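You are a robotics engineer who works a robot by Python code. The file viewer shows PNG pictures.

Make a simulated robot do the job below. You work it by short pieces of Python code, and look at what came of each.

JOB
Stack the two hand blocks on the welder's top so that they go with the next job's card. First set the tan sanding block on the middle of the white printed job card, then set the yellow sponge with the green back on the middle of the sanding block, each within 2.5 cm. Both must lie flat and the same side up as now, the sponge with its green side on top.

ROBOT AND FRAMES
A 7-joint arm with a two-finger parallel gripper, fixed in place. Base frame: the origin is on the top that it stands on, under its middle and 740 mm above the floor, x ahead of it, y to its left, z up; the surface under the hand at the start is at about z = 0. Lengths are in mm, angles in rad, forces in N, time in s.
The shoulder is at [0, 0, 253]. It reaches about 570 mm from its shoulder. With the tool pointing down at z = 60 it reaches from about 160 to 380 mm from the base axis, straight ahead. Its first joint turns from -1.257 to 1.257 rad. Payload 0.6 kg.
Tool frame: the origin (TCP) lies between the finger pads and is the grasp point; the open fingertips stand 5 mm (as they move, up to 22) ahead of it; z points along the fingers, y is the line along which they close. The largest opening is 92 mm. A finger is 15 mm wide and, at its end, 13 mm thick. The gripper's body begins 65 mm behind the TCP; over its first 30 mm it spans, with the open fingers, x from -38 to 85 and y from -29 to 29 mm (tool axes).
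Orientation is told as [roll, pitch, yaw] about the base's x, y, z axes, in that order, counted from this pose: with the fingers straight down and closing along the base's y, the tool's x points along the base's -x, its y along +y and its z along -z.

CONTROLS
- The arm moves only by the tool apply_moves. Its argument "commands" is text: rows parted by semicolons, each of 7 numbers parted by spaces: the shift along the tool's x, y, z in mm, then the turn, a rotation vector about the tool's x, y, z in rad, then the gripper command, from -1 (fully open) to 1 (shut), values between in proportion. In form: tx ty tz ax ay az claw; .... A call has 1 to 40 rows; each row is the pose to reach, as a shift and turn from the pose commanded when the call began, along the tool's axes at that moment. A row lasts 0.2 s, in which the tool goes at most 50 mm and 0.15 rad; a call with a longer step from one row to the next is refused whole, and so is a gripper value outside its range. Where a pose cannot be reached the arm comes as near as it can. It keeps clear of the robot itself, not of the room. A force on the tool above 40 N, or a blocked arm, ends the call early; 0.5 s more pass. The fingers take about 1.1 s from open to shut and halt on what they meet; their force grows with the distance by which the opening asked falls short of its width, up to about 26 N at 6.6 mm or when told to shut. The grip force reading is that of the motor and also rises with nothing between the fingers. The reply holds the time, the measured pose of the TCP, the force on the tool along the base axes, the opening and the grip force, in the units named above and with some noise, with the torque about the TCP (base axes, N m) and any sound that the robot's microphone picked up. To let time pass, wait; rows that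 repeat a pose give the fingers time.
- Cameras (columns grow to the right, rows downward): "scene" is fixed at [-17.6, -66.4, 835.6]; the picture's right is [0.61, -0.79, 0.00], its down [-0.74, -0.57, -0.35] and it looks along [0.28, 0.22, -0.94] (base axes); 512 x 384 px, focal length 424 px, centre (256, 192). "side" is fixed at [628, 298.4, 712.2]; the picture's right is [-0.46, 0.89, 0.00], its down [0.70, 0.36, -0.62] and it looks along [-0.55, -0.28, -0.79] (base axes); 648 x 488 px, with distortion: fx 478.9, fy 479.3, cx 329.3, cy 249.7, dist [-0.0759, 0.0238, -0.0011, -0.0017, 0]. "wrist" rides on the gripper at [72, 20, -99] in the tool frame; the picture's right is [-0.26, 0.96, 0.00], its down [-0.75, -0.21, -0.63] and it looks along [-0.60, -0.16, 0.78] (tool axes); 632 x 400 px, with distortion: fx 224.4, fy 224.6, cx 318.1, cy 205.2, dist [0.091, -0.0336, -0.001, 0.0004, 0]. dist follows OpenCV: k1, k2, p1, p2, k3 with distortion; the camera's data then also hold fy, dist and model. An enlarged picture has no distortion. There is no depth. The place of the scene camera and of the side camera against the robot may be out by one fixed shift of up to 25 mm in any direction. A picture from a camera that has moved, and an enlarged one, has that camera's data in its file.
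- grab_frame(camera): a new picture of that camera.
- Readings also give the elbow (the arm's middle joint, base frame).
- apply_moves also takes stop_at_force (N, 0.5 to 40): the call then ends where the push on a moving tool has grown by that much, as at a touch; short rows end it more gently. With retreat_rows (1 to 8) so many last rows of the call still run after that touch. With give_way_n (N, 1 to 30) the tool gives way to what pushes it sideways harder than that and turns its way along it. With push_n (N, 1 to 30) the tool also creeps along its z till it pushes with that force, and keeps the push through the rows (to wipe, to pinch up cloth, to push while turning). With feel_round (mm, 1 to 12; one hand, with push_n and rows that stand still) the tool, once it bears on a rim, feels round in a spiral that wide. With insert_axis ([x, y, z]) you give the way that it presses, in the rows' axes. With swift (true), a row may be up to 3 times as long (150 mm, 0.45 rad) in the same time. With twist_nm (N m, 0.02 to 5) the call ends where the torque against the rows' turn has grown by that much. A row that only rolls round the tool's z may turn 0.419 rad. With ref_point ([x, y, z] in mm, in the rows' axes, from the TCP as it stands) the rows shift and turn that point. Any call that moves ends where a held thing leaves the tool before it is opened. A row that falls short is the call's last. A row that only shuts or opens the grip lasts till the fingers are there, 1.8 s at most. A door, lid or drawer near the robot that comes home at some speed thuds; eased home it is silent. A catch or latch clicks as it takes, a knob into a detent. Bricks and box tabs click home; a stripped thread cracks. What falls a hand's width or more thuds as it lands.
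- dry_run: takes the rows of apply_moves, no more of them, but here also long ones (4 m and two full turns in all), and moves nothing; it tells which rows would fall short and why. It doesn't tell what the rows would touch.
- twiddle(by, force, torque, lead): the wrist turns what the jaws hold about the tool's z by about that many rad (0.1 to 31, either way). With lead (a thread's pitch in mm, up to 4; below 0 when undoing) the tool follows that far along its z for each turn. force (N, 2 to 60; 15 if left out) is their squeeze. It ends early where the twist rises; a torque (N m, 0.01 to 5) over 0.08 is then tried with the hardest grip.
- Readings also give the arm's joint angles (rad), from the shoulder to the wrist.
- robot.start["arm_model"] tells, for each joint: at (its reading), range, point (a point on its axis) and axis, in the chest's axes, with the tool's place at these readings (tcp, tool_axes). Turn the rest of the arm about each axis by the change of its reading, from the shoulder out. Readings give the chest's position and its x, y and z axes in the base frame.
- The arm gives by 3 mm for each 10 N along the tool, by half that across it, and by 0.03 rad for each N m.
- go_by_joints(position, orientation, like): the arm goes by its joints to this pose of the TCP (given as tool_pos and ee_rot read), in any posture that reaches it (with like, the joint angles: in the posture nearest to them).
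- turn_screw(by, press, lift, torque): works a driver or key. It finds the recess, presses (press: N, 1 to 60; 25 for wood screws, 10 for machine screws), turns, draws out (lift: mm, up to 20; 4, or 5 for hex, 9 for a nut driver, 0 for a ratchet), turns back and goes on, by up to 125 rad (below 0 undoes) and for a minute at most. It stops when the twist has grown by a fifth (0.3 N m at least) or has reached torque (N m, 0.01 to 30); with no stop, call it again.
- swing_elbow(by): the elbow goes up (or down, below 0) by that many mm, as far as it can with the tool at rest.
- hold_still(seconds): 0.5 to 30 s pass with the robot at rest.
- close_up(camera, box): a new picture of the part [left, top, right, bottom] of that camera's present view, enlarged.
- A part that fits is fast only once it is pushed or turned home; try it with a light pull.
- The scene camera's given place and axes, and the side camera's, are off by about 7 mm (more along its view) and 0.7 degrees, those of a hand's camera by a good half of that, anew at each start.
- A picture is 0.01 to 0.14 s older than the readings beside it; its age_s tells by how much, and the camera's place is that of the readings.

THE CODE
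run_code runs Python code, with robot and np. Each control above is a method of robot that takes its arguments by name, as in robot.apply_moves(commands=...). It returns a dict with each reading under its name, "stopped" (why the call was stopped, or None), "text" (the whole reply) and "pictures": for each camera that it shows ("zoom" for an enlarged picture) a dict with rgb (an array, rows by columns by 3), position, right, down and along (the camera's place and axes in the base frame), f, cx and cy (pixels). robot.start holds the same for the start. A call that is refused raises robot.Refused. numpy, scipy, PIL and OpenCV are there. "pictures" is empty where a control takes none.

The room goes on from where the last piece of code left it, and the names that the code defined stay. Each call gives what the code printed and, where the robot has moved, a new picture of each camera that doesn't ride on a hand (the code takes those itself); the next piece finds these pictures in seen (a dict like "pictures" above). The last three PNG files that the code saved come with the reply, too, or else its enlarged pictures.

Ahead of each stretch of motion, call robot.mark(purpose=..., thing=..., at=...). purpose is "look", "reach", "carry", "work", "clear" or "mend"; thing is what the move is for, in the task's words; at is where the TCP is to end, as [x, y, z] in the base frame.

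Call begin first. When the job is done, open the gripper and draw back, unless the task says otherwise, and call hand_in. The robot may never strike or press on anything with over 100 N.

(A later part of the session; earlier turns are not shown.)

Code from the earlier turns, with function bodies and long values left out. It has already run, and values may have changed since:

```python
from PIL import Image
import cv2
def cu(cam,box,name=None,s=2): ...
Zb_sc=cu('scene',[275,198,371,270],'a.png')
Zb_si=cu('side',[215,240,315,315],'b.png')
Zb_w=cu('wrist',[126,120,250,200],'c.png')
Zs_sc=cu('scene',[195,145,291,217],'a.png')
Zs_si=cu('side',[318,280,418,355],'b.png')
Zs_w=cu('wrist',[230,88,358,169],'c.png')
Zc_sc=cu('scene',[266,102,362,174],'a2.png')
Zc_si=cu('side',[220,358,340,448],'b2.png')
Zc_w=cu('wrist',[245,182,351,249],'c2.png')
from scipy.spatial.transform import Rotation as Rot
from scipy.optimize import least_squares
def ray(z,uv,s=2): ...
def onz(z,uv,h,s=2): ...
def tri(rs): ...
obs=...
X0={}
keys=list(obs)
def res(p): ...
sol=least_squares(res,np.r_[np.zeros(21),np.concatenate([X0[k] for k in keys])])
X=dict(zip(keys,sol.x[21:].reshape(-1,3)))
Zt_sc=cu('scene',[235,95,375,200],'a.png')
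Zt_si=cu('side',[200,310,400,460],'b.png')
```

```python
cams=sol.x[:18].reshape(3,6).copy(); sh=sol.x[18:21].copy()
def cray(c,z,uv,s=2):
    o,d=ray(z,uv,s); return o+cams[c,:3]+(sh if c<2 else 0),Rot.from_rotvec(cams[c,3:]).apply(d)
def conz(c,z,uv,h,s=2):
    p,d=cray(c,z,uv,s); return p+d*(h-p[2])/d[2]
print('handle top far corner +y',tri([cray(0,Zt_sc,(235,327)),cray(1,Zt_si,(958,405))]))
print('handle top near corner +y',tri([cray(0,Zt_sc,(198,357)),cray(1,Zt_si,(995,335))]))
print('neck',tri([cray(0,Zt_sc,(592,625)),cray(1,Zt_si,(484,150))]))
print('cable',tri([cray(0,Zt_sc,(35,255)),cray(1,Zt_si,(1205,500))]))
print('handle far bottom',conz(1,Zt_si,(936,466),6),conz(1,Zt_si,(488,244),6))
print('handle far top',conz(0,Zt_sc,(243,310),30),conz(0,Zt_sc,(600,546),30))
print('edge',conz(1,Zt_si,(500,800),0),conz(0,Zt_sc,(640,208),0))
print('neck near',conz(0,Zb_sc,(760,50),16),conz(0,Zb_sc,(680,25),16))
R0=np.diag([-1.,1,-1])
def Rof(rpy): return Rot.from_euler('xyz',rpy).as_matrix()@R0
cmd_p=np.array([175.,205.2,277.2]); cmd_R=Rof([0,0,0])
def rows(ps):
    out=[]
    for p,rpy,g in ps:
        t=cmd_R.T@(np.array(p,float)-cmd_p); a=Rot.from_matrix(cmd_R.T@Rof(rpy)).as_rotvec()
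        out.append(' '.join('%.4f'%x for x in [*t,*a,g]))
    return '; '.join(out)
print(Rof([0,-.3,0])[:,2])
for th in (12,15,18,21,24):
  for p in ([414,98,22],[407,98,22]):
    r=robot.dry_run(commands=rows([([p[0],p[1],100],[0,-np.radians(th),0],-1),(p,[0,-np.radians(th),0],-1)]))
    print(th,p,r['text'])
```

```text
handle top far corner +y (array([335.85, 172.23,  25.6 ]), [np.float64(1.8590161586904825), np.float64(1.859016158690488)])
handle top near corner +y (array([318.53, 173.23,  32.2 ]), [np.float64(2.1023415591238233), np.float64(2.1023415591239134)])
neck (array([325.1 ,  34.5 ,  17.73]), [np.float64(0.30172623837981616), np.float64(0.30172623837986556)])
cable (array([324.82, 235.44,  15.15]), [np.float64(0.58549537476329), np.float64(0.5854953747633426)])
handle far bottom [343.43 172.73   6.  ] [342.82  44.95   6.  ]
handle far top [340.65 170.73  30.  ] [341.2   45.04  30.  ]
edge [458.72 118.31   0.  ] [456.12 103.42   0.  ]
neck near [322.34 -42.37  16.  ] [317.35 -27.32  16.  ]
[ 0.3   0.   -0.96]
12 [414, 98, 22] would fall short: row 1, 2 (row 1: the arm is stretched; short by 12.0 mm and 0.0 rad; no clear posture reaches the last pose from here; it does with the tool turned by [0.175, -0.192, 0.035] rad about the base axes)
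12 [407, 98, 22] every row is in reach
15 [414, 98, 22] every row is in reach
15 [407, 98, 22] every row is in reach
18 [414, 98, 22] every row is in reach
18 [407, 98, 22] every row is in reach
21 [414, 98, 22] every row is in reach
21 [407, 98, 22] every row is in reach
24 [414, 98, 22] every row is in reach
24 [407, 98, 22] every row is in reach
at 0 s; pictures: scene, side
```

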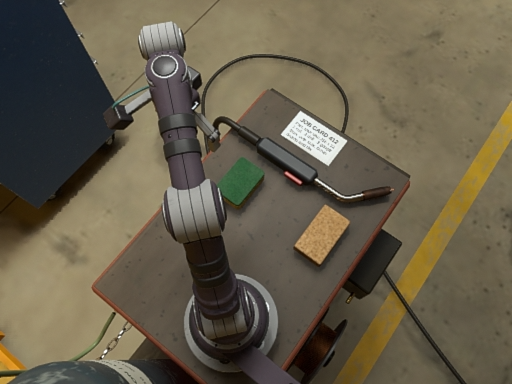

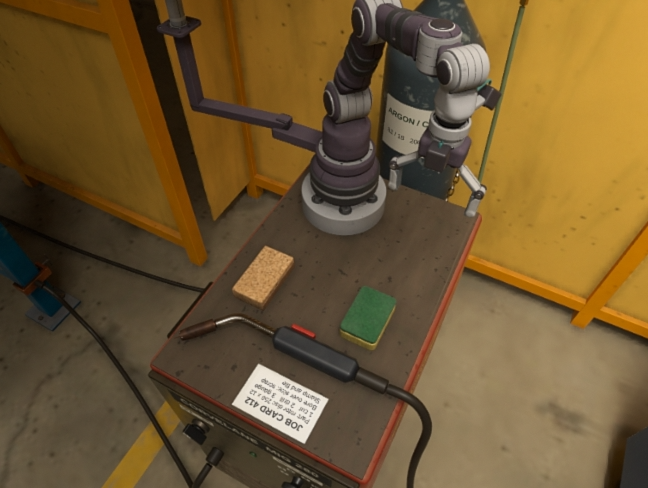

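```python
TH=-0.32; ori=np.array([0,TH,0.])
path=[[230,-41,80],[235,-41,22],[235,-41,85],[414,98,85],[414,98,22],[400,98,90],[226,158,80],[226,158,22],[226,158,95],[414,98,95],[414,98,50],[370,98,170]]
r=robot.dry_run(commands=rows([(p,ori,-1) for p in path])); print(r['text'])
cmd_rpy=np.zeros(3); cmd_g=-1
def run(ps,**kw):
    global cmd_p,cmd_R,cmd_rpy,cmd_g,last
    r=robot.apply_moves(commands=rows(ps),**kw); last=r
    print(r['text'])
    if r['stopped']:
        cmd_p=np.array(r['tool_pos'],float); cmd_rpy=np.array(ps[-1][1],float)
    else:
        cmd_p=np.array(ps[-1][0],float); cmd_rpy=np.array(ps[-1][1],float)
    cmd_R=Rof(cmd_rpy); cmd_g=ps[-1][2]
    return r
from math import comb
def bez(ctrl,n,rpy=None,g=None):
    C=np.array([cmd_p]+[np.array(c,float) for c in ctrl]); m=len(C)-1
    ts=np.linspace(0,1,400); P=sum(comb(m,i)*np.outer((1-ts)**(m-i)*ts**i,C[i]) for i in range(m+1))
    L=np.r_[0,np.cumsum(np.linalg.norm(np.diff(P,axis=0),axis=1))]
    rpy=cmd_rpy if rpy is None else np.array(rpy); g=cmd_g if g is None else g
    out=[]
    for k in range(1,n+1):
        s=(1-np.cos(np.pi*k/n))/2
        out.append((np.array([np.interp(s*L[-1],L,P[:,j]) for j in range(3)]),cmd_rpy+(rpy-cmd_rpy)*s,g))
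    return out
if 'every row' in r['text']:
    robot.mark(purpose='reach',thing='tan sanding block',at=[235,-41,22])
    r=run(bez([[215,10,230],[230,-41,150],[233,-41,70]],14,ori,-1))
    W1=robot.grab_frame(camera='wrist')['pictures']['wrist']
    Image.fromarray(W1['rgb']).resize((1264,800),Image.LANCZOS).save('a.png')
```

```text
every row is in reach
t: 3.2
tool_pos: [232.3, -41.1, 70.2]
ee_rot: [0.004, -0.317, 0.001]
ft_force: [0.6, -0.7, -0.2]
wrist_torque: [-0.01, -0.01, 0.04]
opening: 92.2
grip_force: 0.1
joint angles: [-0.319, 0.524, -0.721, 2.395, -0.426, 0.007, -0.206]
elbow: [107.9, 19.4, 409.2]
joints allow a turn about the tool's z of: [3.142, -2.793]
chest position: [-0.0, -0.4, 252.9]
chest axes: [[1.0, 0.0, 0.0], [0.0, 1.0, 0.0], [0.0, 0.0, 1.0]]
at 3 s; pictures: scene, side, a.png
```

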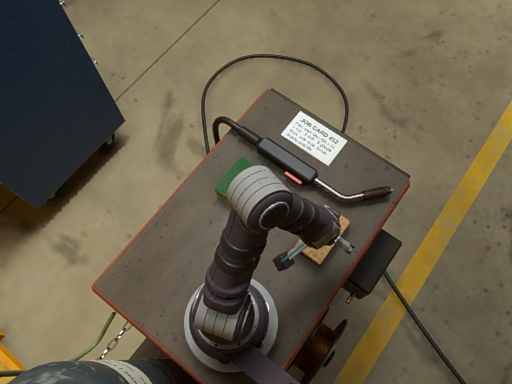

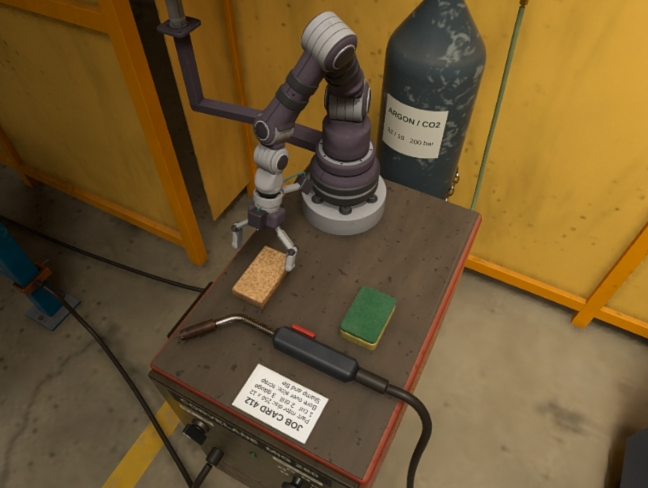

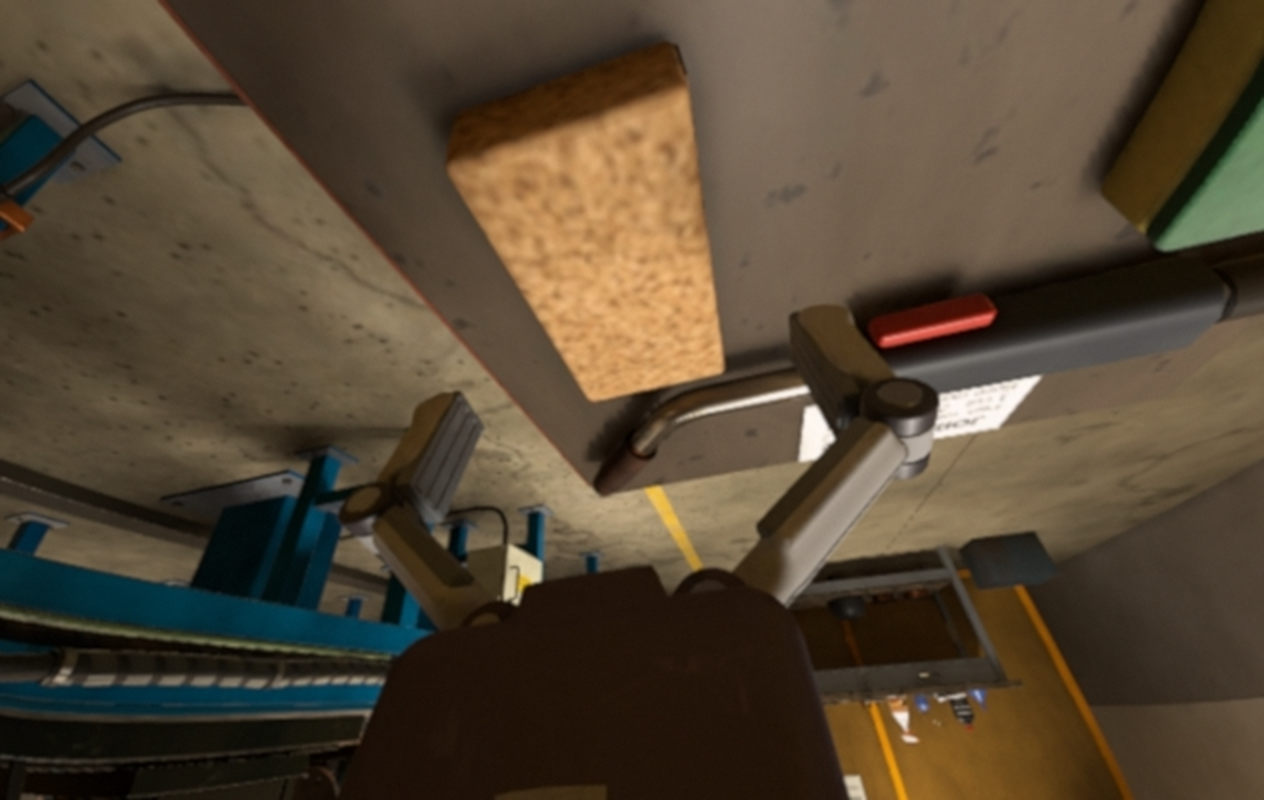

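```python
def proj(z,P,c=None,s=2):
    P=np.atleast_2d(P); o=z['position'].copy(); M=np.array([z['right'],z['down'],z['along']])
    if c is not None:
        o=o+cams[c,:3]+(sh if c<2 else 0); M=Rot.from_rotvec(cams[c,3:]).apply(M)
    Q=(P-o)@M.T
    K=np.array([[z['f'],0,z['cx']],[0,z.get('fy',z['f']),z['cy']],[0,0,1]])
    uv=cv2.projectPoints(Q,np.zeros(3),np.zeros(3),K,np.array(z.get('dist',np.zeros(5)),float))[0][:,0]
    return (uv+.5)*s-.5
from PIL import ImageDraw
def overlay(z,P,name,c=None):
    im=Image.fromarray(z['rgb']); im=im.resize((im.width*2,im.height*2),Image.LANCZOS); d=ImageDraw.Draw(im)
    for u,v in proj(z,P,c): d.ellipse([u-3,v-3,u+3,v+3],outline=(0,255,255))
    im.save(name)
Z1=cu('wrist',[150,10,466,210])
overlay(Z1,np.array([X[k] for k in X if k[0] in 'bt']),'a.png')
Z1s=cu('side',[190,190,350,310])
tp=np.array(last['tool_pos']); Rm=Rof(last['ee_rot'])
overlay(Z1s,np.array([tp+Rm@[x,y,5] for x in(-7.5,7.5) for y in (-46,46)]),'b.png',1)
```

```text
at 3 s; pictures: a.png, b.png
```

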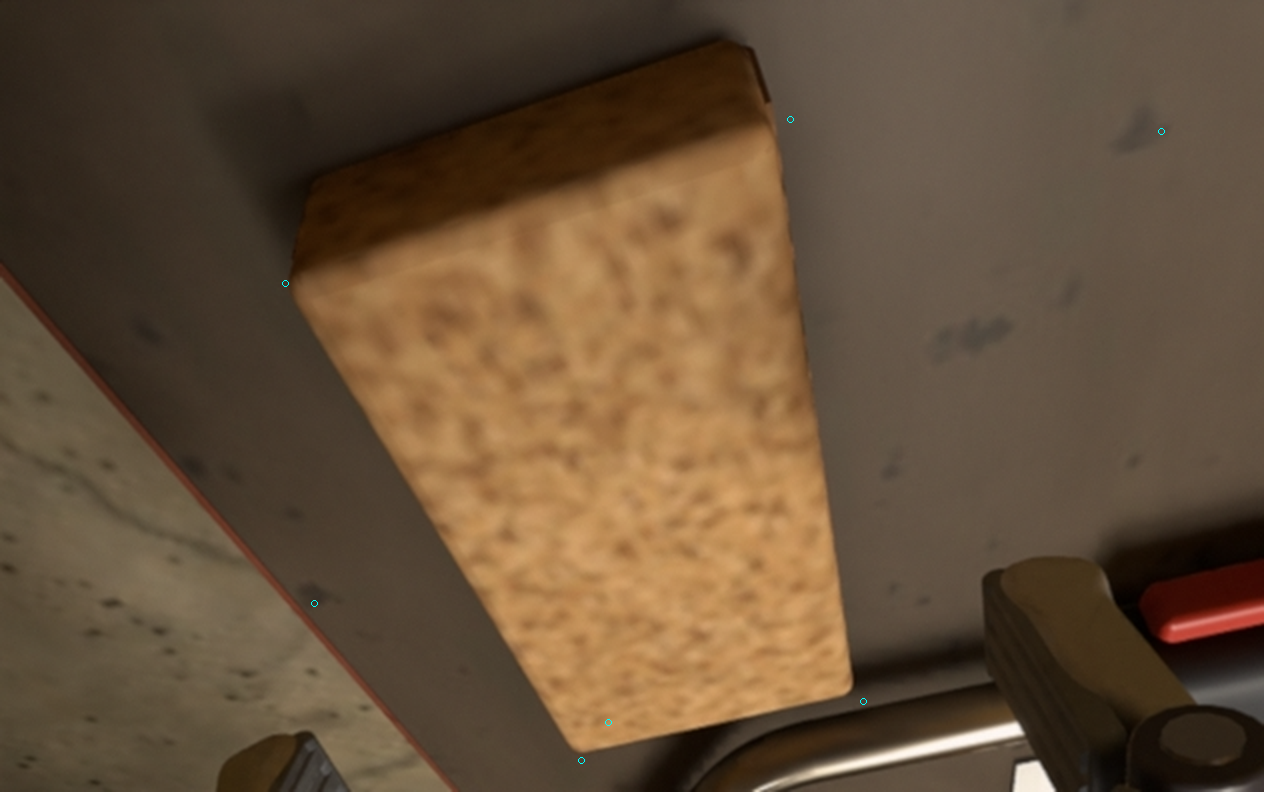

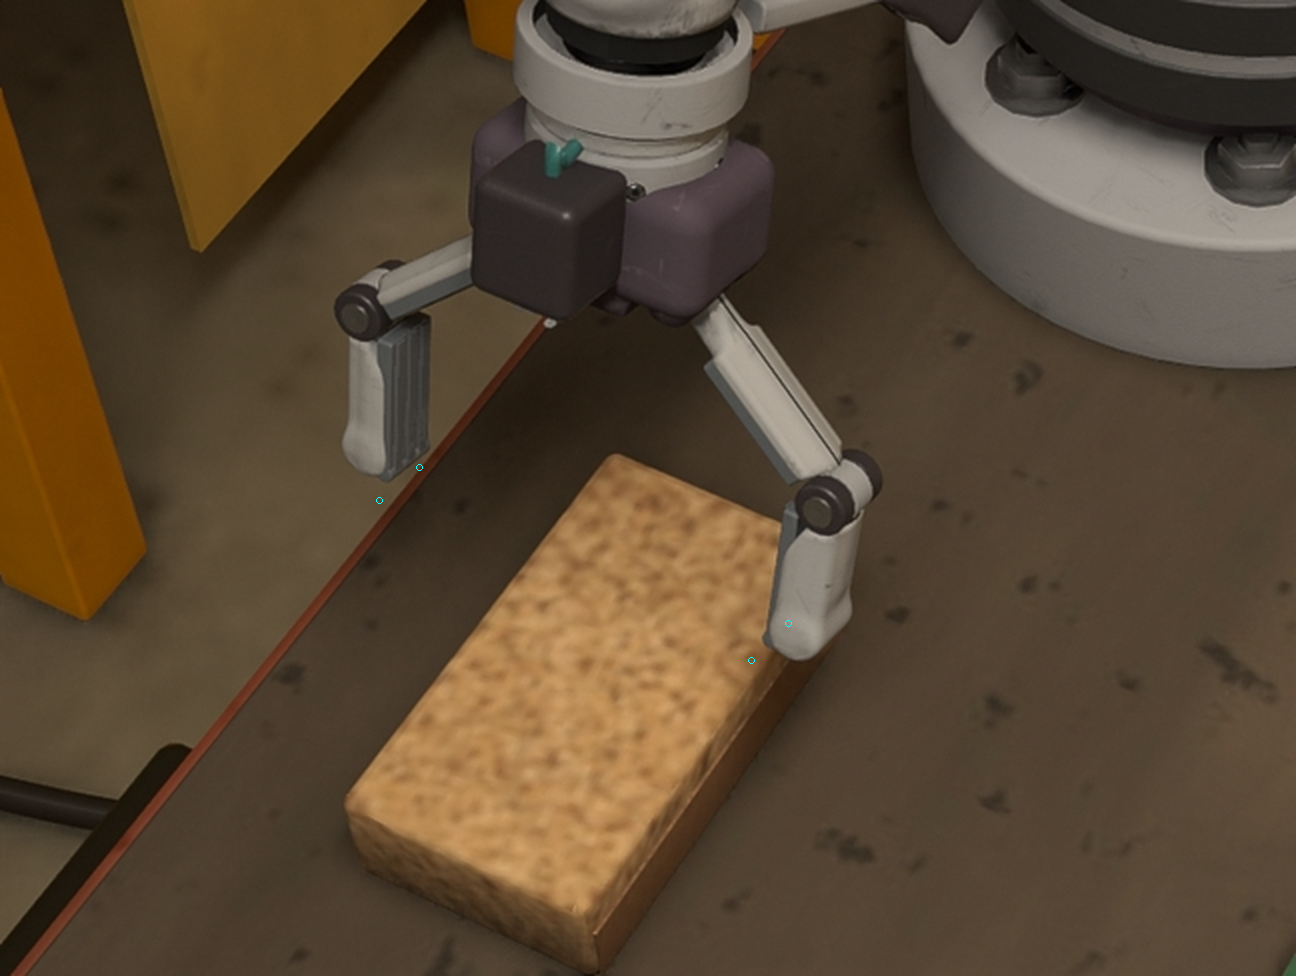

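```python
robot.mark(purpose='reach',thing='tan sanding block',at=[234,-41,22])
ps=bez([[234,-41,22]],5)
ps.append((ps[-1][0],ori,1))
r=run(ps)
Z2s=cu('side',[200,210,340,315],'a.png')
Z2=cu('wrist',[150,60,466,260],'b.png')
```

```text
t: 6.0
tool_pos: [233.6, -41.0, 21.6]
ee_rot: [0.004, -0.317, -0.001]
ft_force: [-0.3, -0.1, 0.2]
wrist_torque: [0.01, -0.04, 0.02]
opening: 62.2
grip_force: 26.0
joint angles: [-0.229, 0.812, -0.613, 2.339, -0.494, -0.23, -0.19]
elbow: [147.3, 20.9, 367.8]
joints allow a turn about the tool's z of: [3.142, -2.793]
chest position: [-0.0, -0.4, 252.9]
chest axes: [[1.0, 0.0, 0.0], [0.0, 1.0, 0.0], [0.0, 0.0, 1.0]]
at 6 s; pictures: scene, side, a.png, b.png
```

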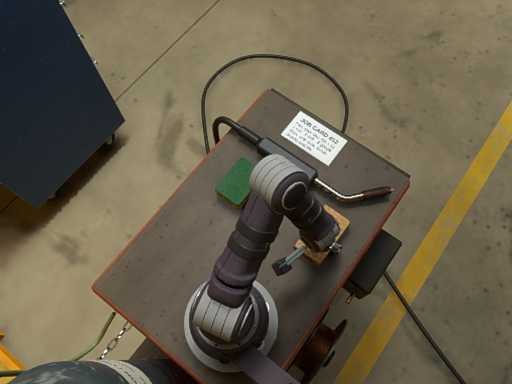

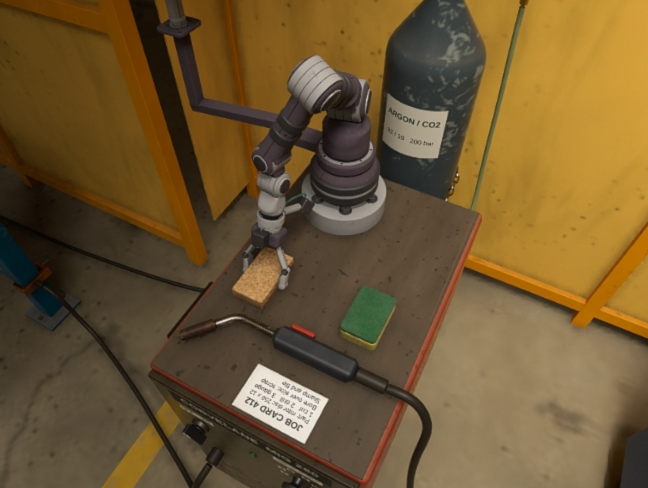

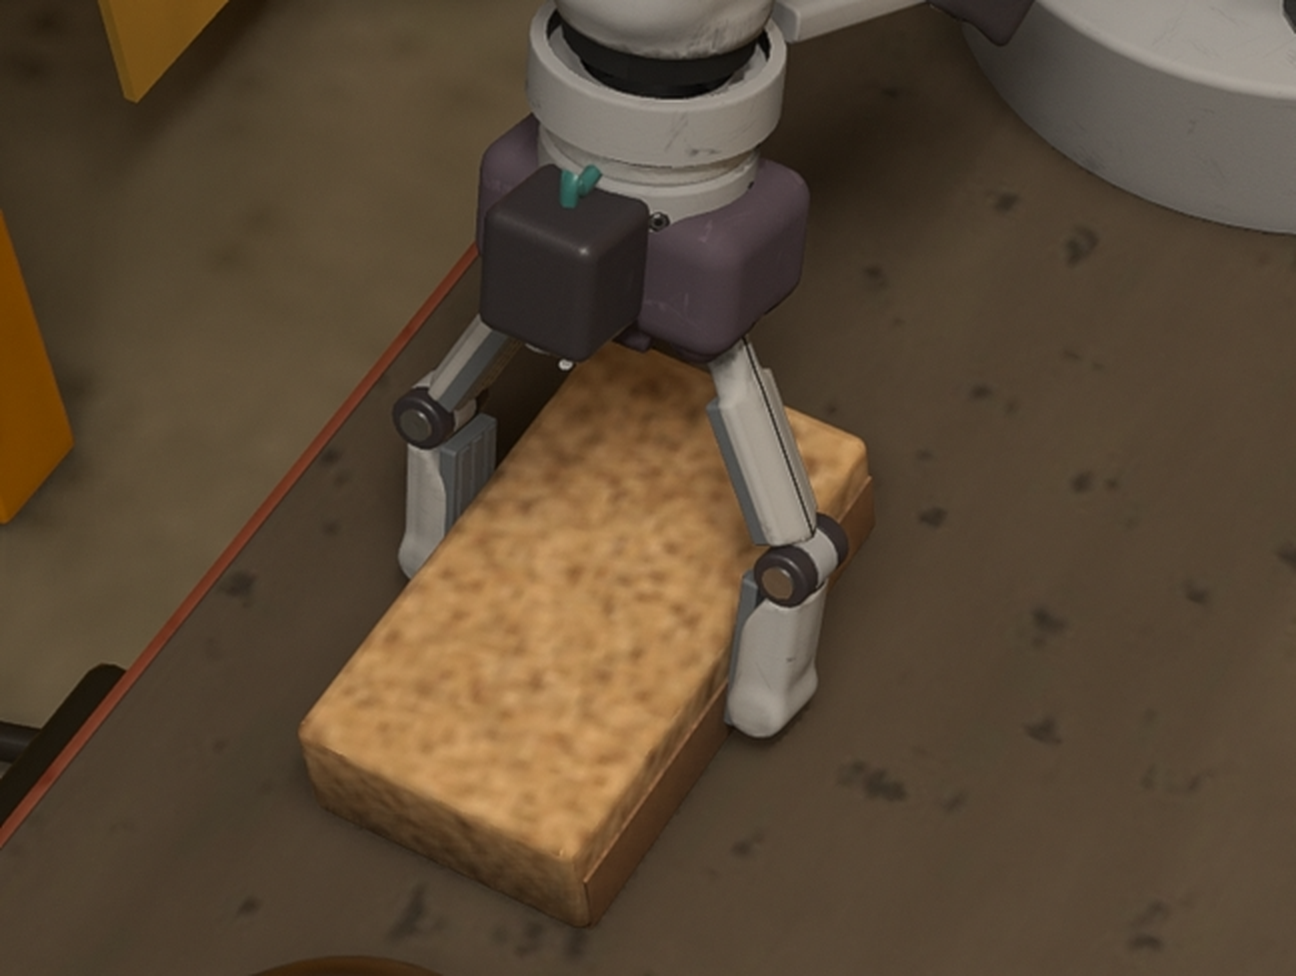

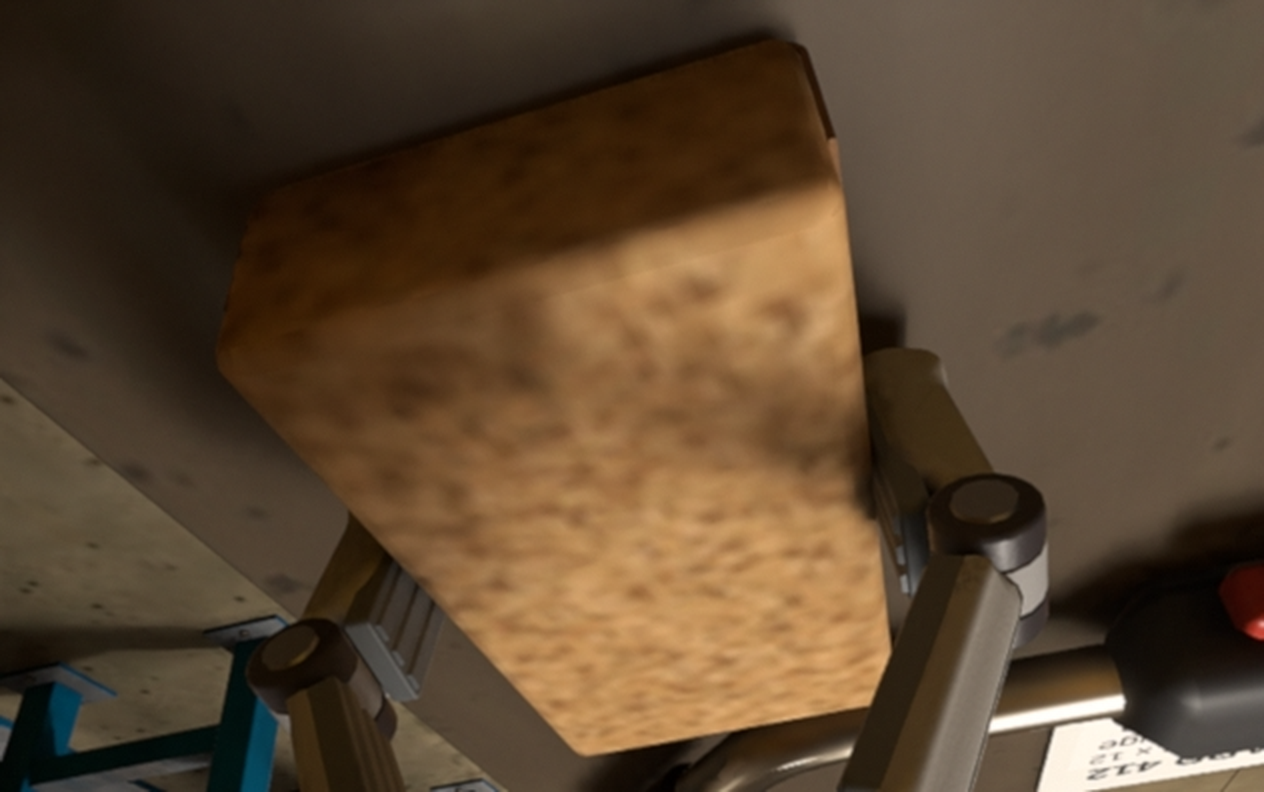

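```python
T=np.array([412.6,97.6])
ps=bez([[234,-41,110],[240,-36,110],[*T,115],[*T,110],[*T,30]],16)
print(np.array([p[0] for p in ps]))
d=robot.dry_run(commands=rows(ps)); print(d['text'])
ok=all(p[0][2]-22>50 for p in ps if 245<p[0][0]<405)
print(ok)
if ok and 'every row' in d['text']:
    robot.mark(purpose='carry',thing='tan sanding block',at=[412.6,97.6,23])
    r=run(ps)
    Z3s=cu('side',[200,310,380,460],'a.png')
    Z3=cu('wrist',[150,60,466,260],'b.png')
```

```text
[[234.   -41.    25.16]
 [234.1  -40.92  34.52]
 [234.87 -40.31  49.69]
 [238.93 -37.13  69.39]
 [251.84 -27.07  87.75]
 [272.5  -11.01  98.59]
 [296.47   7.6  104.07]
 [321.76  27.22 106.23]
 [347.12  46.87 105.67]
 [371.32  65.63 102.03]
 [392.71  82.2   93.54]
 [407.17  93.39  77.15]
 [411.8   96.98  57.69]
 [412.54  97.55  42.52]
 [412.6   97.6   33.16]
 [412.6   97.6   30.  ]]
every row is in reach
True
t: 9.6
tool_pos: [412.2, 98.8, 28.4]
ee_rot: [0.004, -0.317, -0.001]
ft_force: [-0.4, 0.5, -0.7]
wrist_torque: [-0.02, -0.02, -0.01]
opening: 62.2
grip_force: 25.8
joint angles: [-0.333, 1.356, -0.269, 0.707, -0.234, 0.763, 0.503]
elbow: [182.7, 56.0, 271.5]
joints allow a turn about the tool's z of: [3.491, -4.014]
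chest position: [-0.0, -0.4, 252.9]
chest axes: [[1.0, 0.0, 0.0], [0.0, 1.0, 0.0], [0.0, 0.0, 1.0]]
at 10 s; pictures: scene, side, a.png, b.png
```

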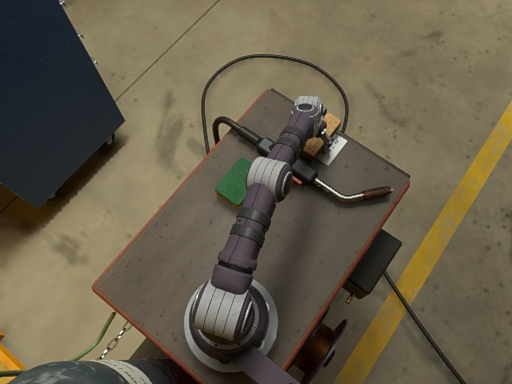

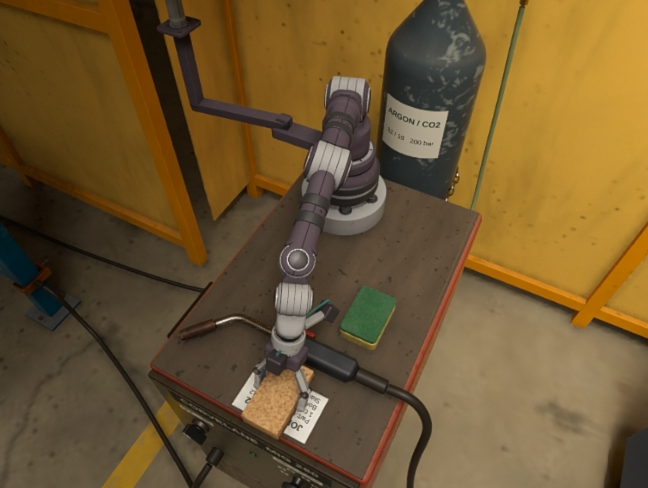

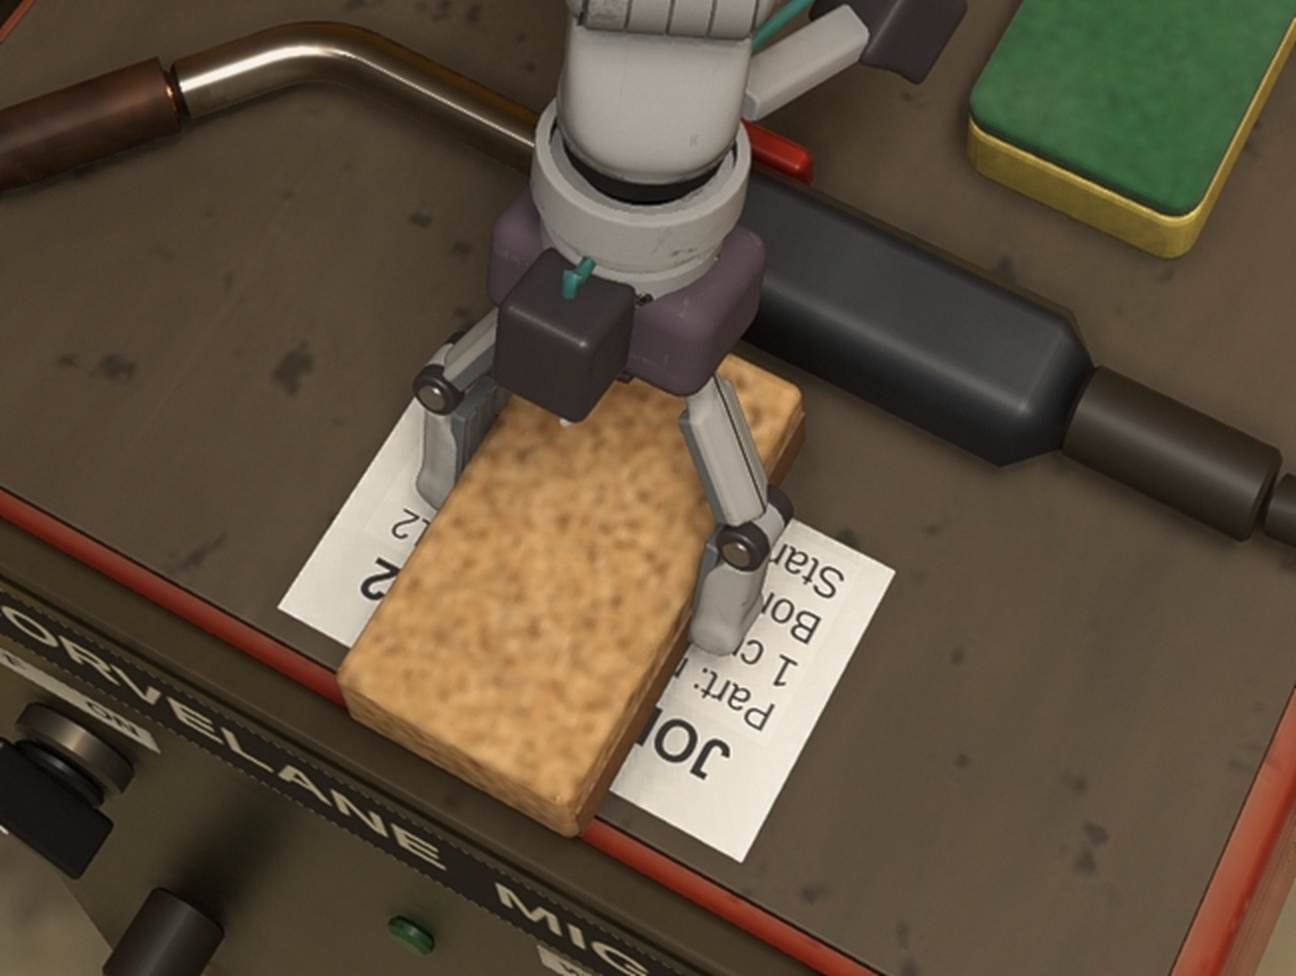

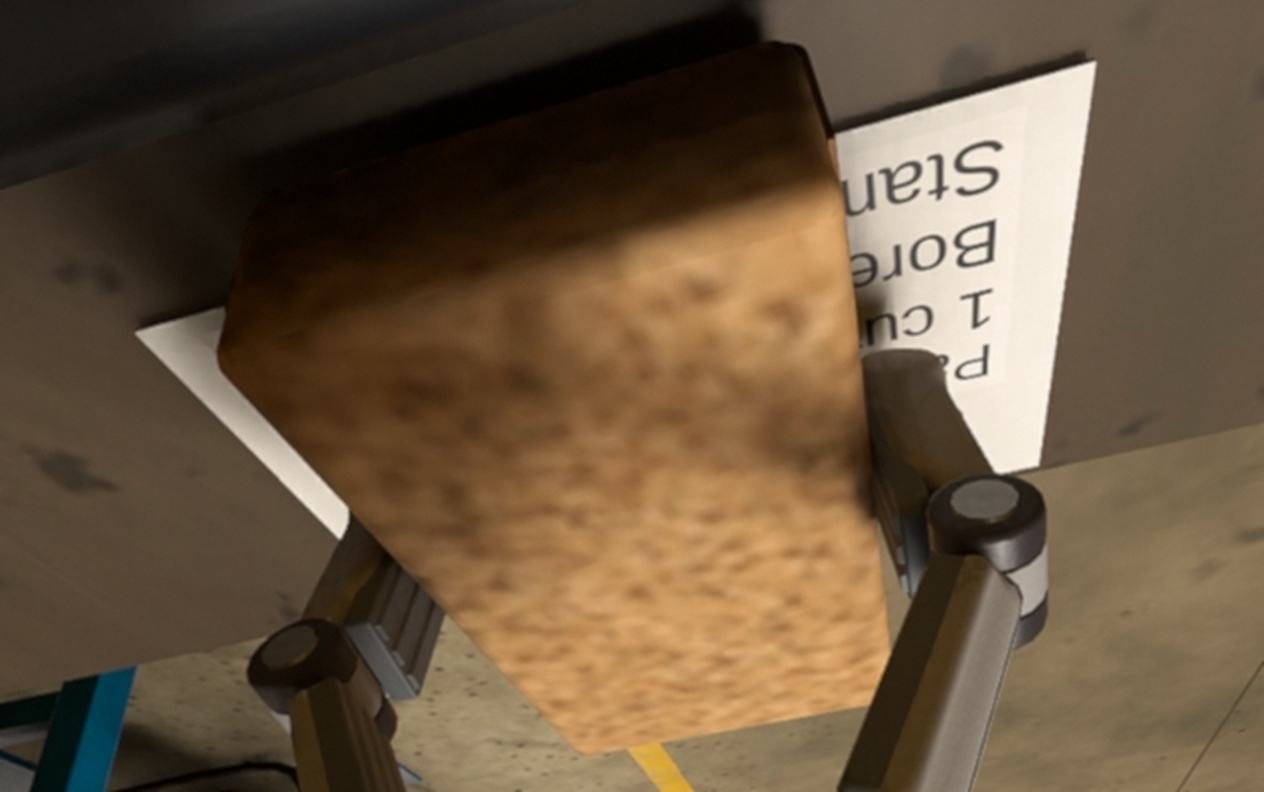

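```python
print(conz(1,Z3s,(570,805),34),conz(1,Z3s,(335,680),34),conz(1,Z3s,(804,388),34))
robot.mark(purpose='carry',thing='tan sanding block',at=[412.6,97.3,22])
r=run([([412.6,97.3,z],ori,1) for z in (27.5,25.5,24,23,22)],stop_at_force=3)
Z4s=cu('side',[220,340,360,455],'a.png')
```

```text
[466.71 127.99  34.  ] [467.51  67.23  34.  ] [358.4  127.26  34.  ]
t: 11.1
tool_pos: [414.1, 97.7, 24.1]
ee_rot: [0.005, -0.319, 0.0]
ft_force: [-0.6, -0.2, 0.8]
wrist_torque: [0.03, -0.05, 0.0]
opening: 62.2
grip_force: 25.6
joint angles: [-0.328, 1.382, -0.265, 0.682, -0.229, 0.759, 0.501]
elbow: [183.2, 54.4, 266.5]
joints allow a turn about the tool's z of: [3.491, -4.014]
chest position: [-0.0, -0.4, 252.9]
chest axes: [[1.0, 0.0, 0.0], [0.0, 1.0, 0.0], [0.0, 0.0, 1.0]]
stopped in row 5: the force on the tool changed by as much as was asked; the commanded pose now lies on the row's line, as far along as the tool got
at 11 s; pictures: scene, side, a.png
```

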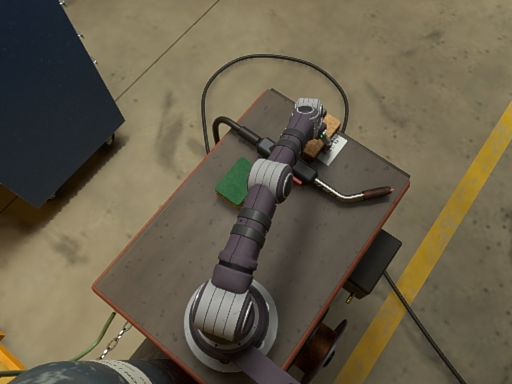

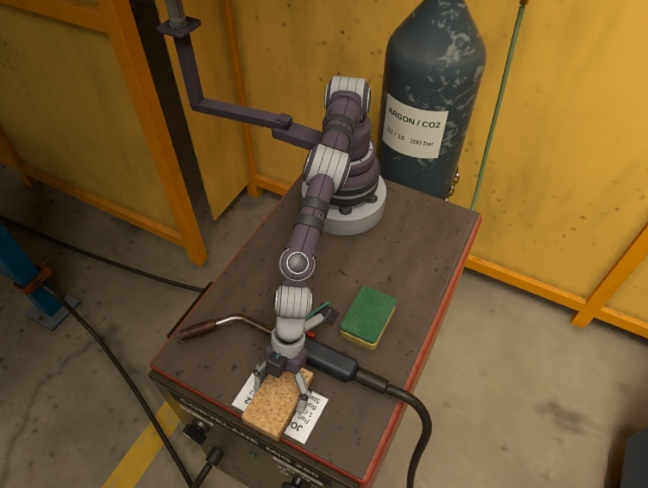

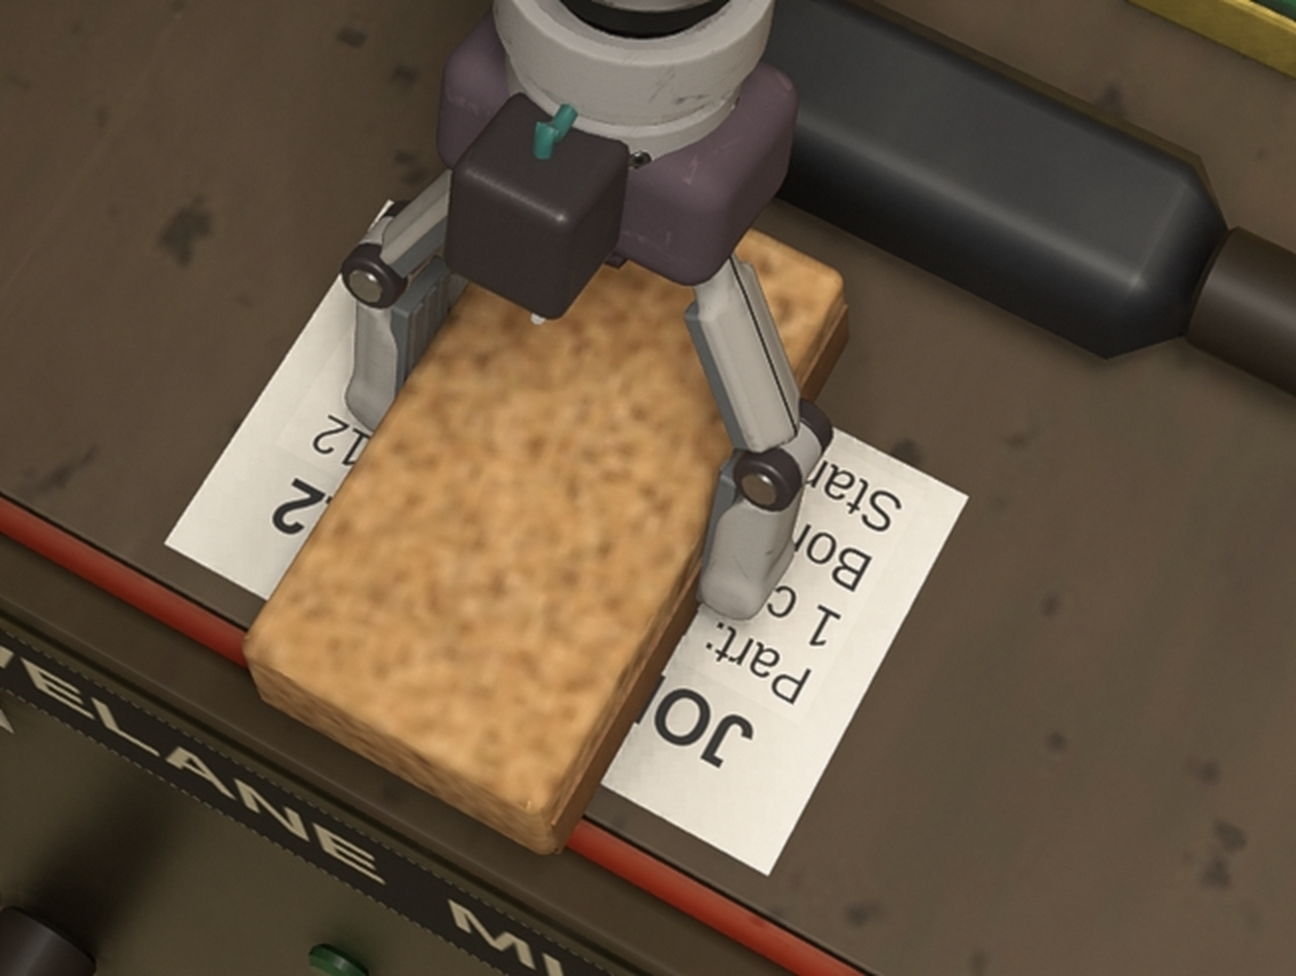

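```python
cmd_p=np.array([412.6,97.3,24.3])
ps=bez([[408,97.3,100],[402,98,100],[224,158,100],[224,158,100],[224.5,158,24]],16,ori,-1)
print(np.array([p[0] for p in ps]))
d=robot.dry_run(commands=rows(ps)); print(d['text'])
if 'every row' in d['text']:
    robot.mark(purpose='clear',thing='tan sanding block',at=cmd_p.tolist())
    r=run([(cmd_p,ori,-1)])
    if r['opening']>88:
        robot.mark(purpose='reach',thing='yellow sponge with the green back',at=[224.5,158,24])
        r=run(ps)
Z5s=cu('side',[210,260,440,460],'a.png')
Z5=cu('wrist',[150,60,466,260],'b.png')
```

```text
[[412.43  97.3   27.06]
 [411.83  97.32  35.24]
 [410.21  97.55  48.44]
 [404.85  98.86  65.41]
 [390.39 103.17  80.81]
 [368.3  110.18  89.65]
 [342.94 118.43  93.89]
 [316.29 127.21  95.25]
 [289.64 136.05  94.22]
 [264.3  144.51  90.33]
 [242.27 151.9   81.66]
 [228.71 156.49  65.66]
 [224.99 157.78  48.26]
 [224.48 157.98  34.97]
 [224.48 158.    26.77]
 [224.5  158.    24.  ]]
every row is in reach
t: 12.1
tool_pos: [413.7, 97.2, 24.2]
ee_rot: [0.005, -0.319, 0.0]
ft_force: [-0.3, -0.2, 0.4]
mean force: [0.05, -0.07, 0.18]
wrist_torque: [-0.02, -0.04, 0.02]
opening: 92.2
grip_force: 0.0
joint angles: [-0.328, 1.377, -0.267, 0.695, -0.23, 0.752, 0.501]
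elbow: [180.7, 53.5, 268.1]
joints allow a turn about the tool's z of: [3.491, -4.014]
chest position: [-0.0, -0.4, 252.9]
chest axes: [[1.0, 0.0, 0.0], [0.0, 1.0, 0.0], [0.0, 0.0, 1.0]]
t: 15.7
tool_pos: [223.5, 158.8, 23.1]
ee_rot: [0.005, -0.319, 0.0]
ft_force: [0.6, -0.7, 0.3]
wrist_torque: [0.0, 0.03, -0.01]
opening: 92.2
grip_force: 0.1
joint angles: [-0.963, 0.796, -0.213, 2.049, 0.08, 0.086, 0.813]
elbow: [88.4, 121.6, 370.4]
joints allow a turn about the tool's z of: [2.269, -3.84]
chest position: [-0.0, -0.4, 252.9]
chest axes: [[1.0, 0.0, 0.0], [0.0, 1.0, 0.0], [0.0, 0.0, 1.0]]
at 16 s; pictures: scene, side, a.png, b.png
```

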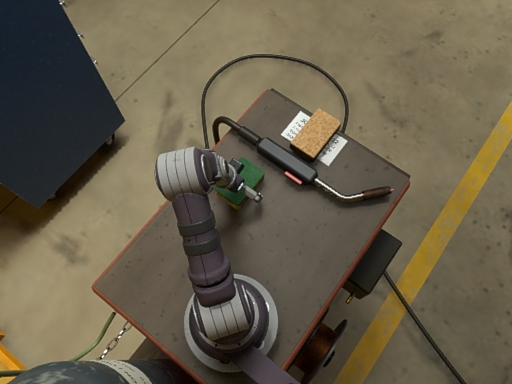

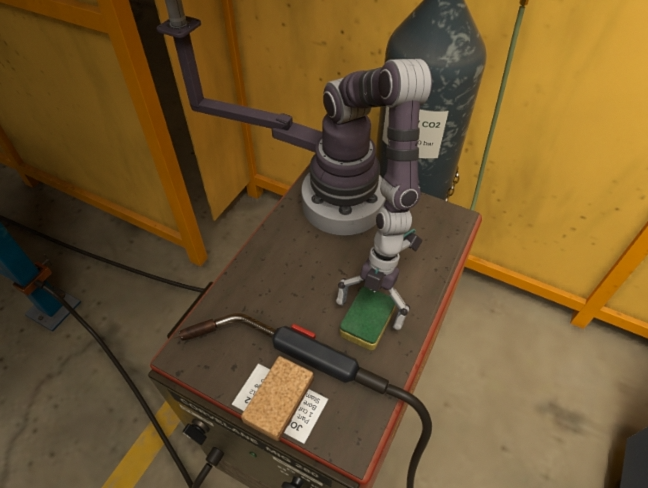

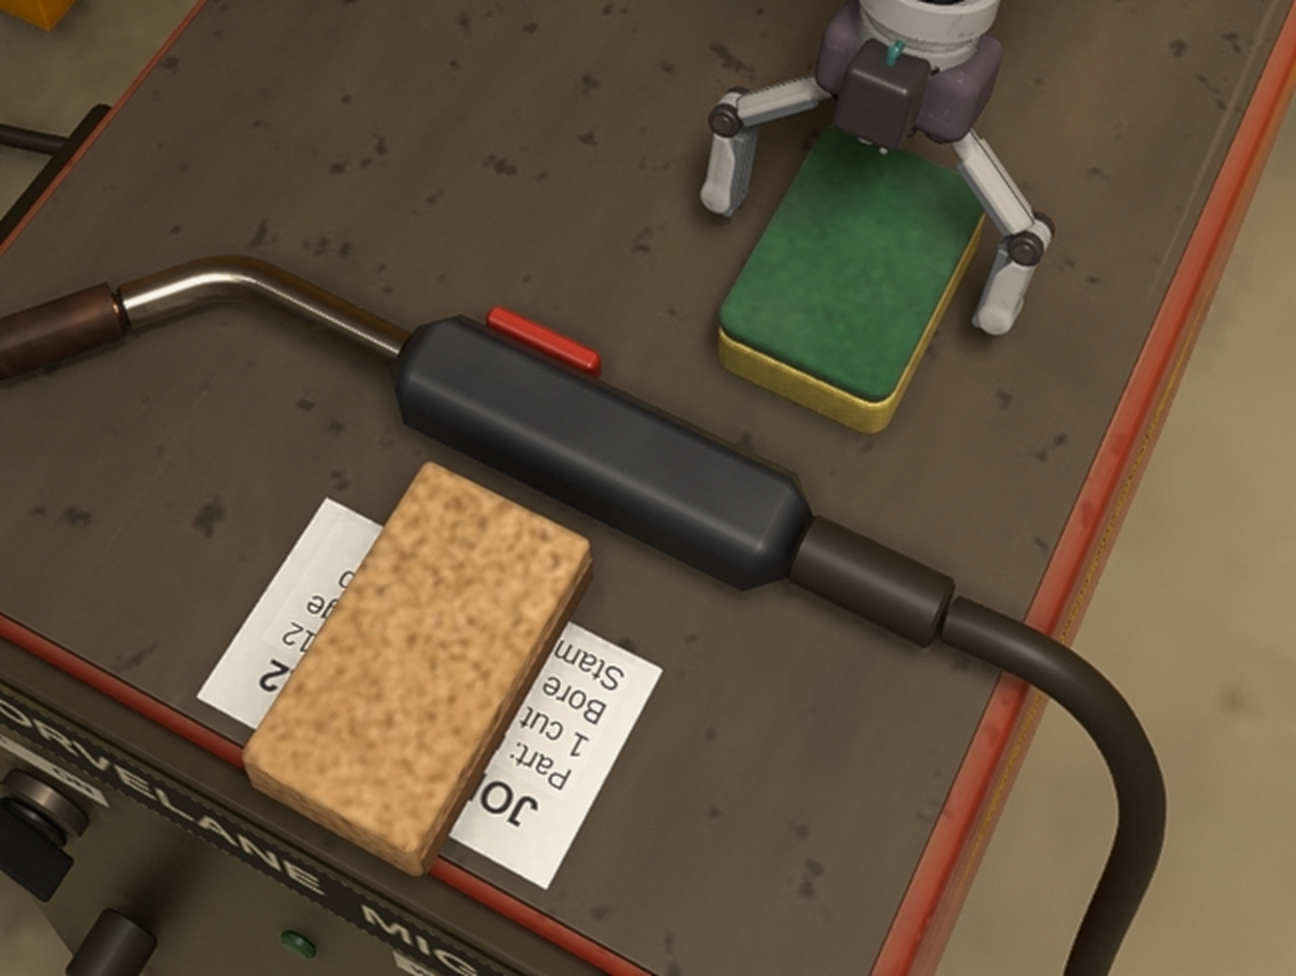

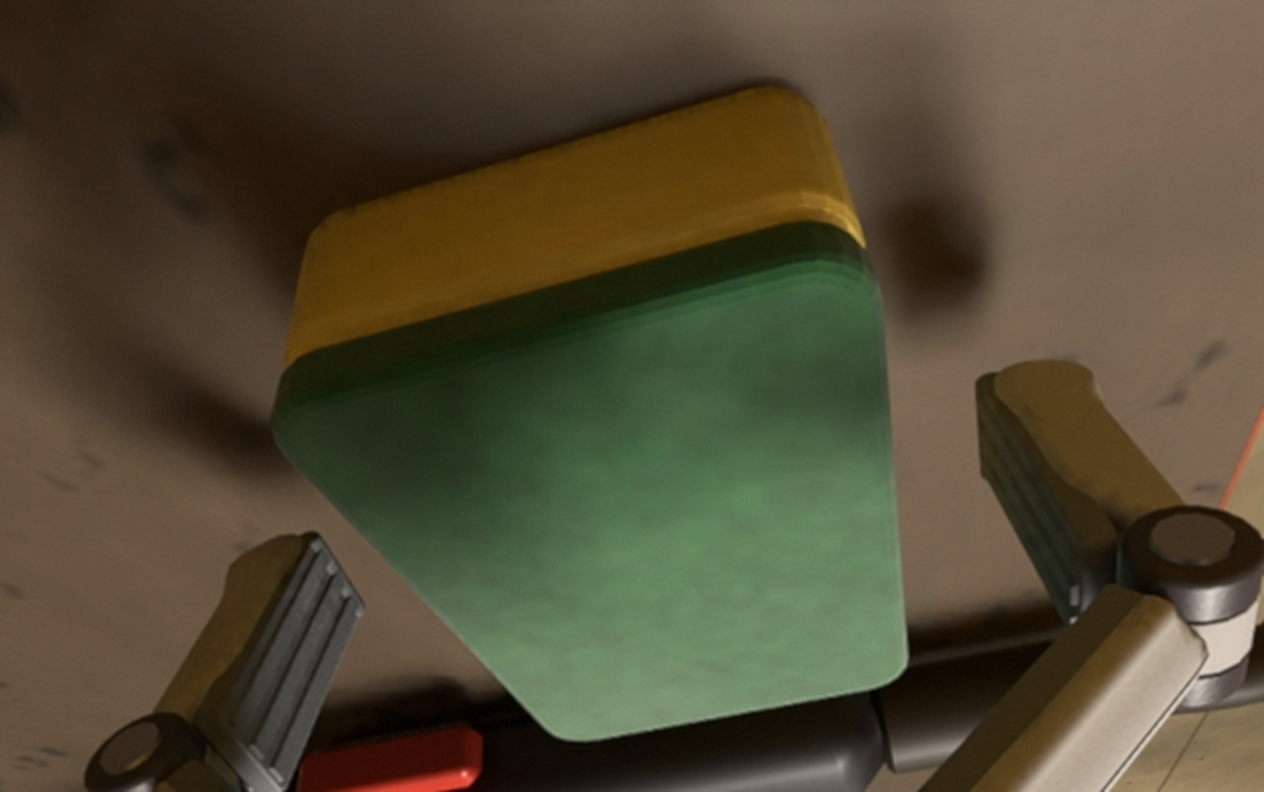

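```python
B=np.array([conz(1,Z5s,uv,29) for uv in [(416,853),(240,757),(428,460),(591,540)]]); print(B,B.mean(0))
robot.mark(purpose='reach',thing='yellow sponge with the green back',at=[224.5,158,24])
G=1-55/46
r=run([(cmd_p,ori,G)])
Z6=cu('wrist',[150,60,466,260],'b.png')
Z6s=cu('side',[300,260,440,365],'a.png')
Z6c=cu('scene',[266,98,362,170],'c.png')
```

```text
[[467.56 127.26  29.  ]
 [467.81  66.22  29.  ]
 [359.62  66.33  29.  ]
 [359.5  126.39  29.  ]] [413.62  96.55  29.  ]
t: 16.8
tool_pos: [224.4, 159.2, 25.1]
ee_rot: [0.007, -0.319, 0.0]
ft_force: [-0.6, 0.6, 2.3]
mean force: [-0.1, 0.01, 1.0]
wrist_torque: [0.0, 0.0, 0.0]
opening: 56.2
grip_force: 4.1
joint angles: [-0.963, 0.792, -0.213, 2.051, 0.08, 0.087, 0.812]
elbow: [88.0, 117.7, 370.0]
joints allow a turn about the tool's z of: [2.269, -3.84]
chest position: [-0.0, -0.4, 252.9]
chest axes: [[1.0, 0.0, 0.0], [0.0, 1.0, 0.0], [0.0, 0.0, 1.0]]
at 17 s; pictures: scene, side, b.png, a.png, c.png
```

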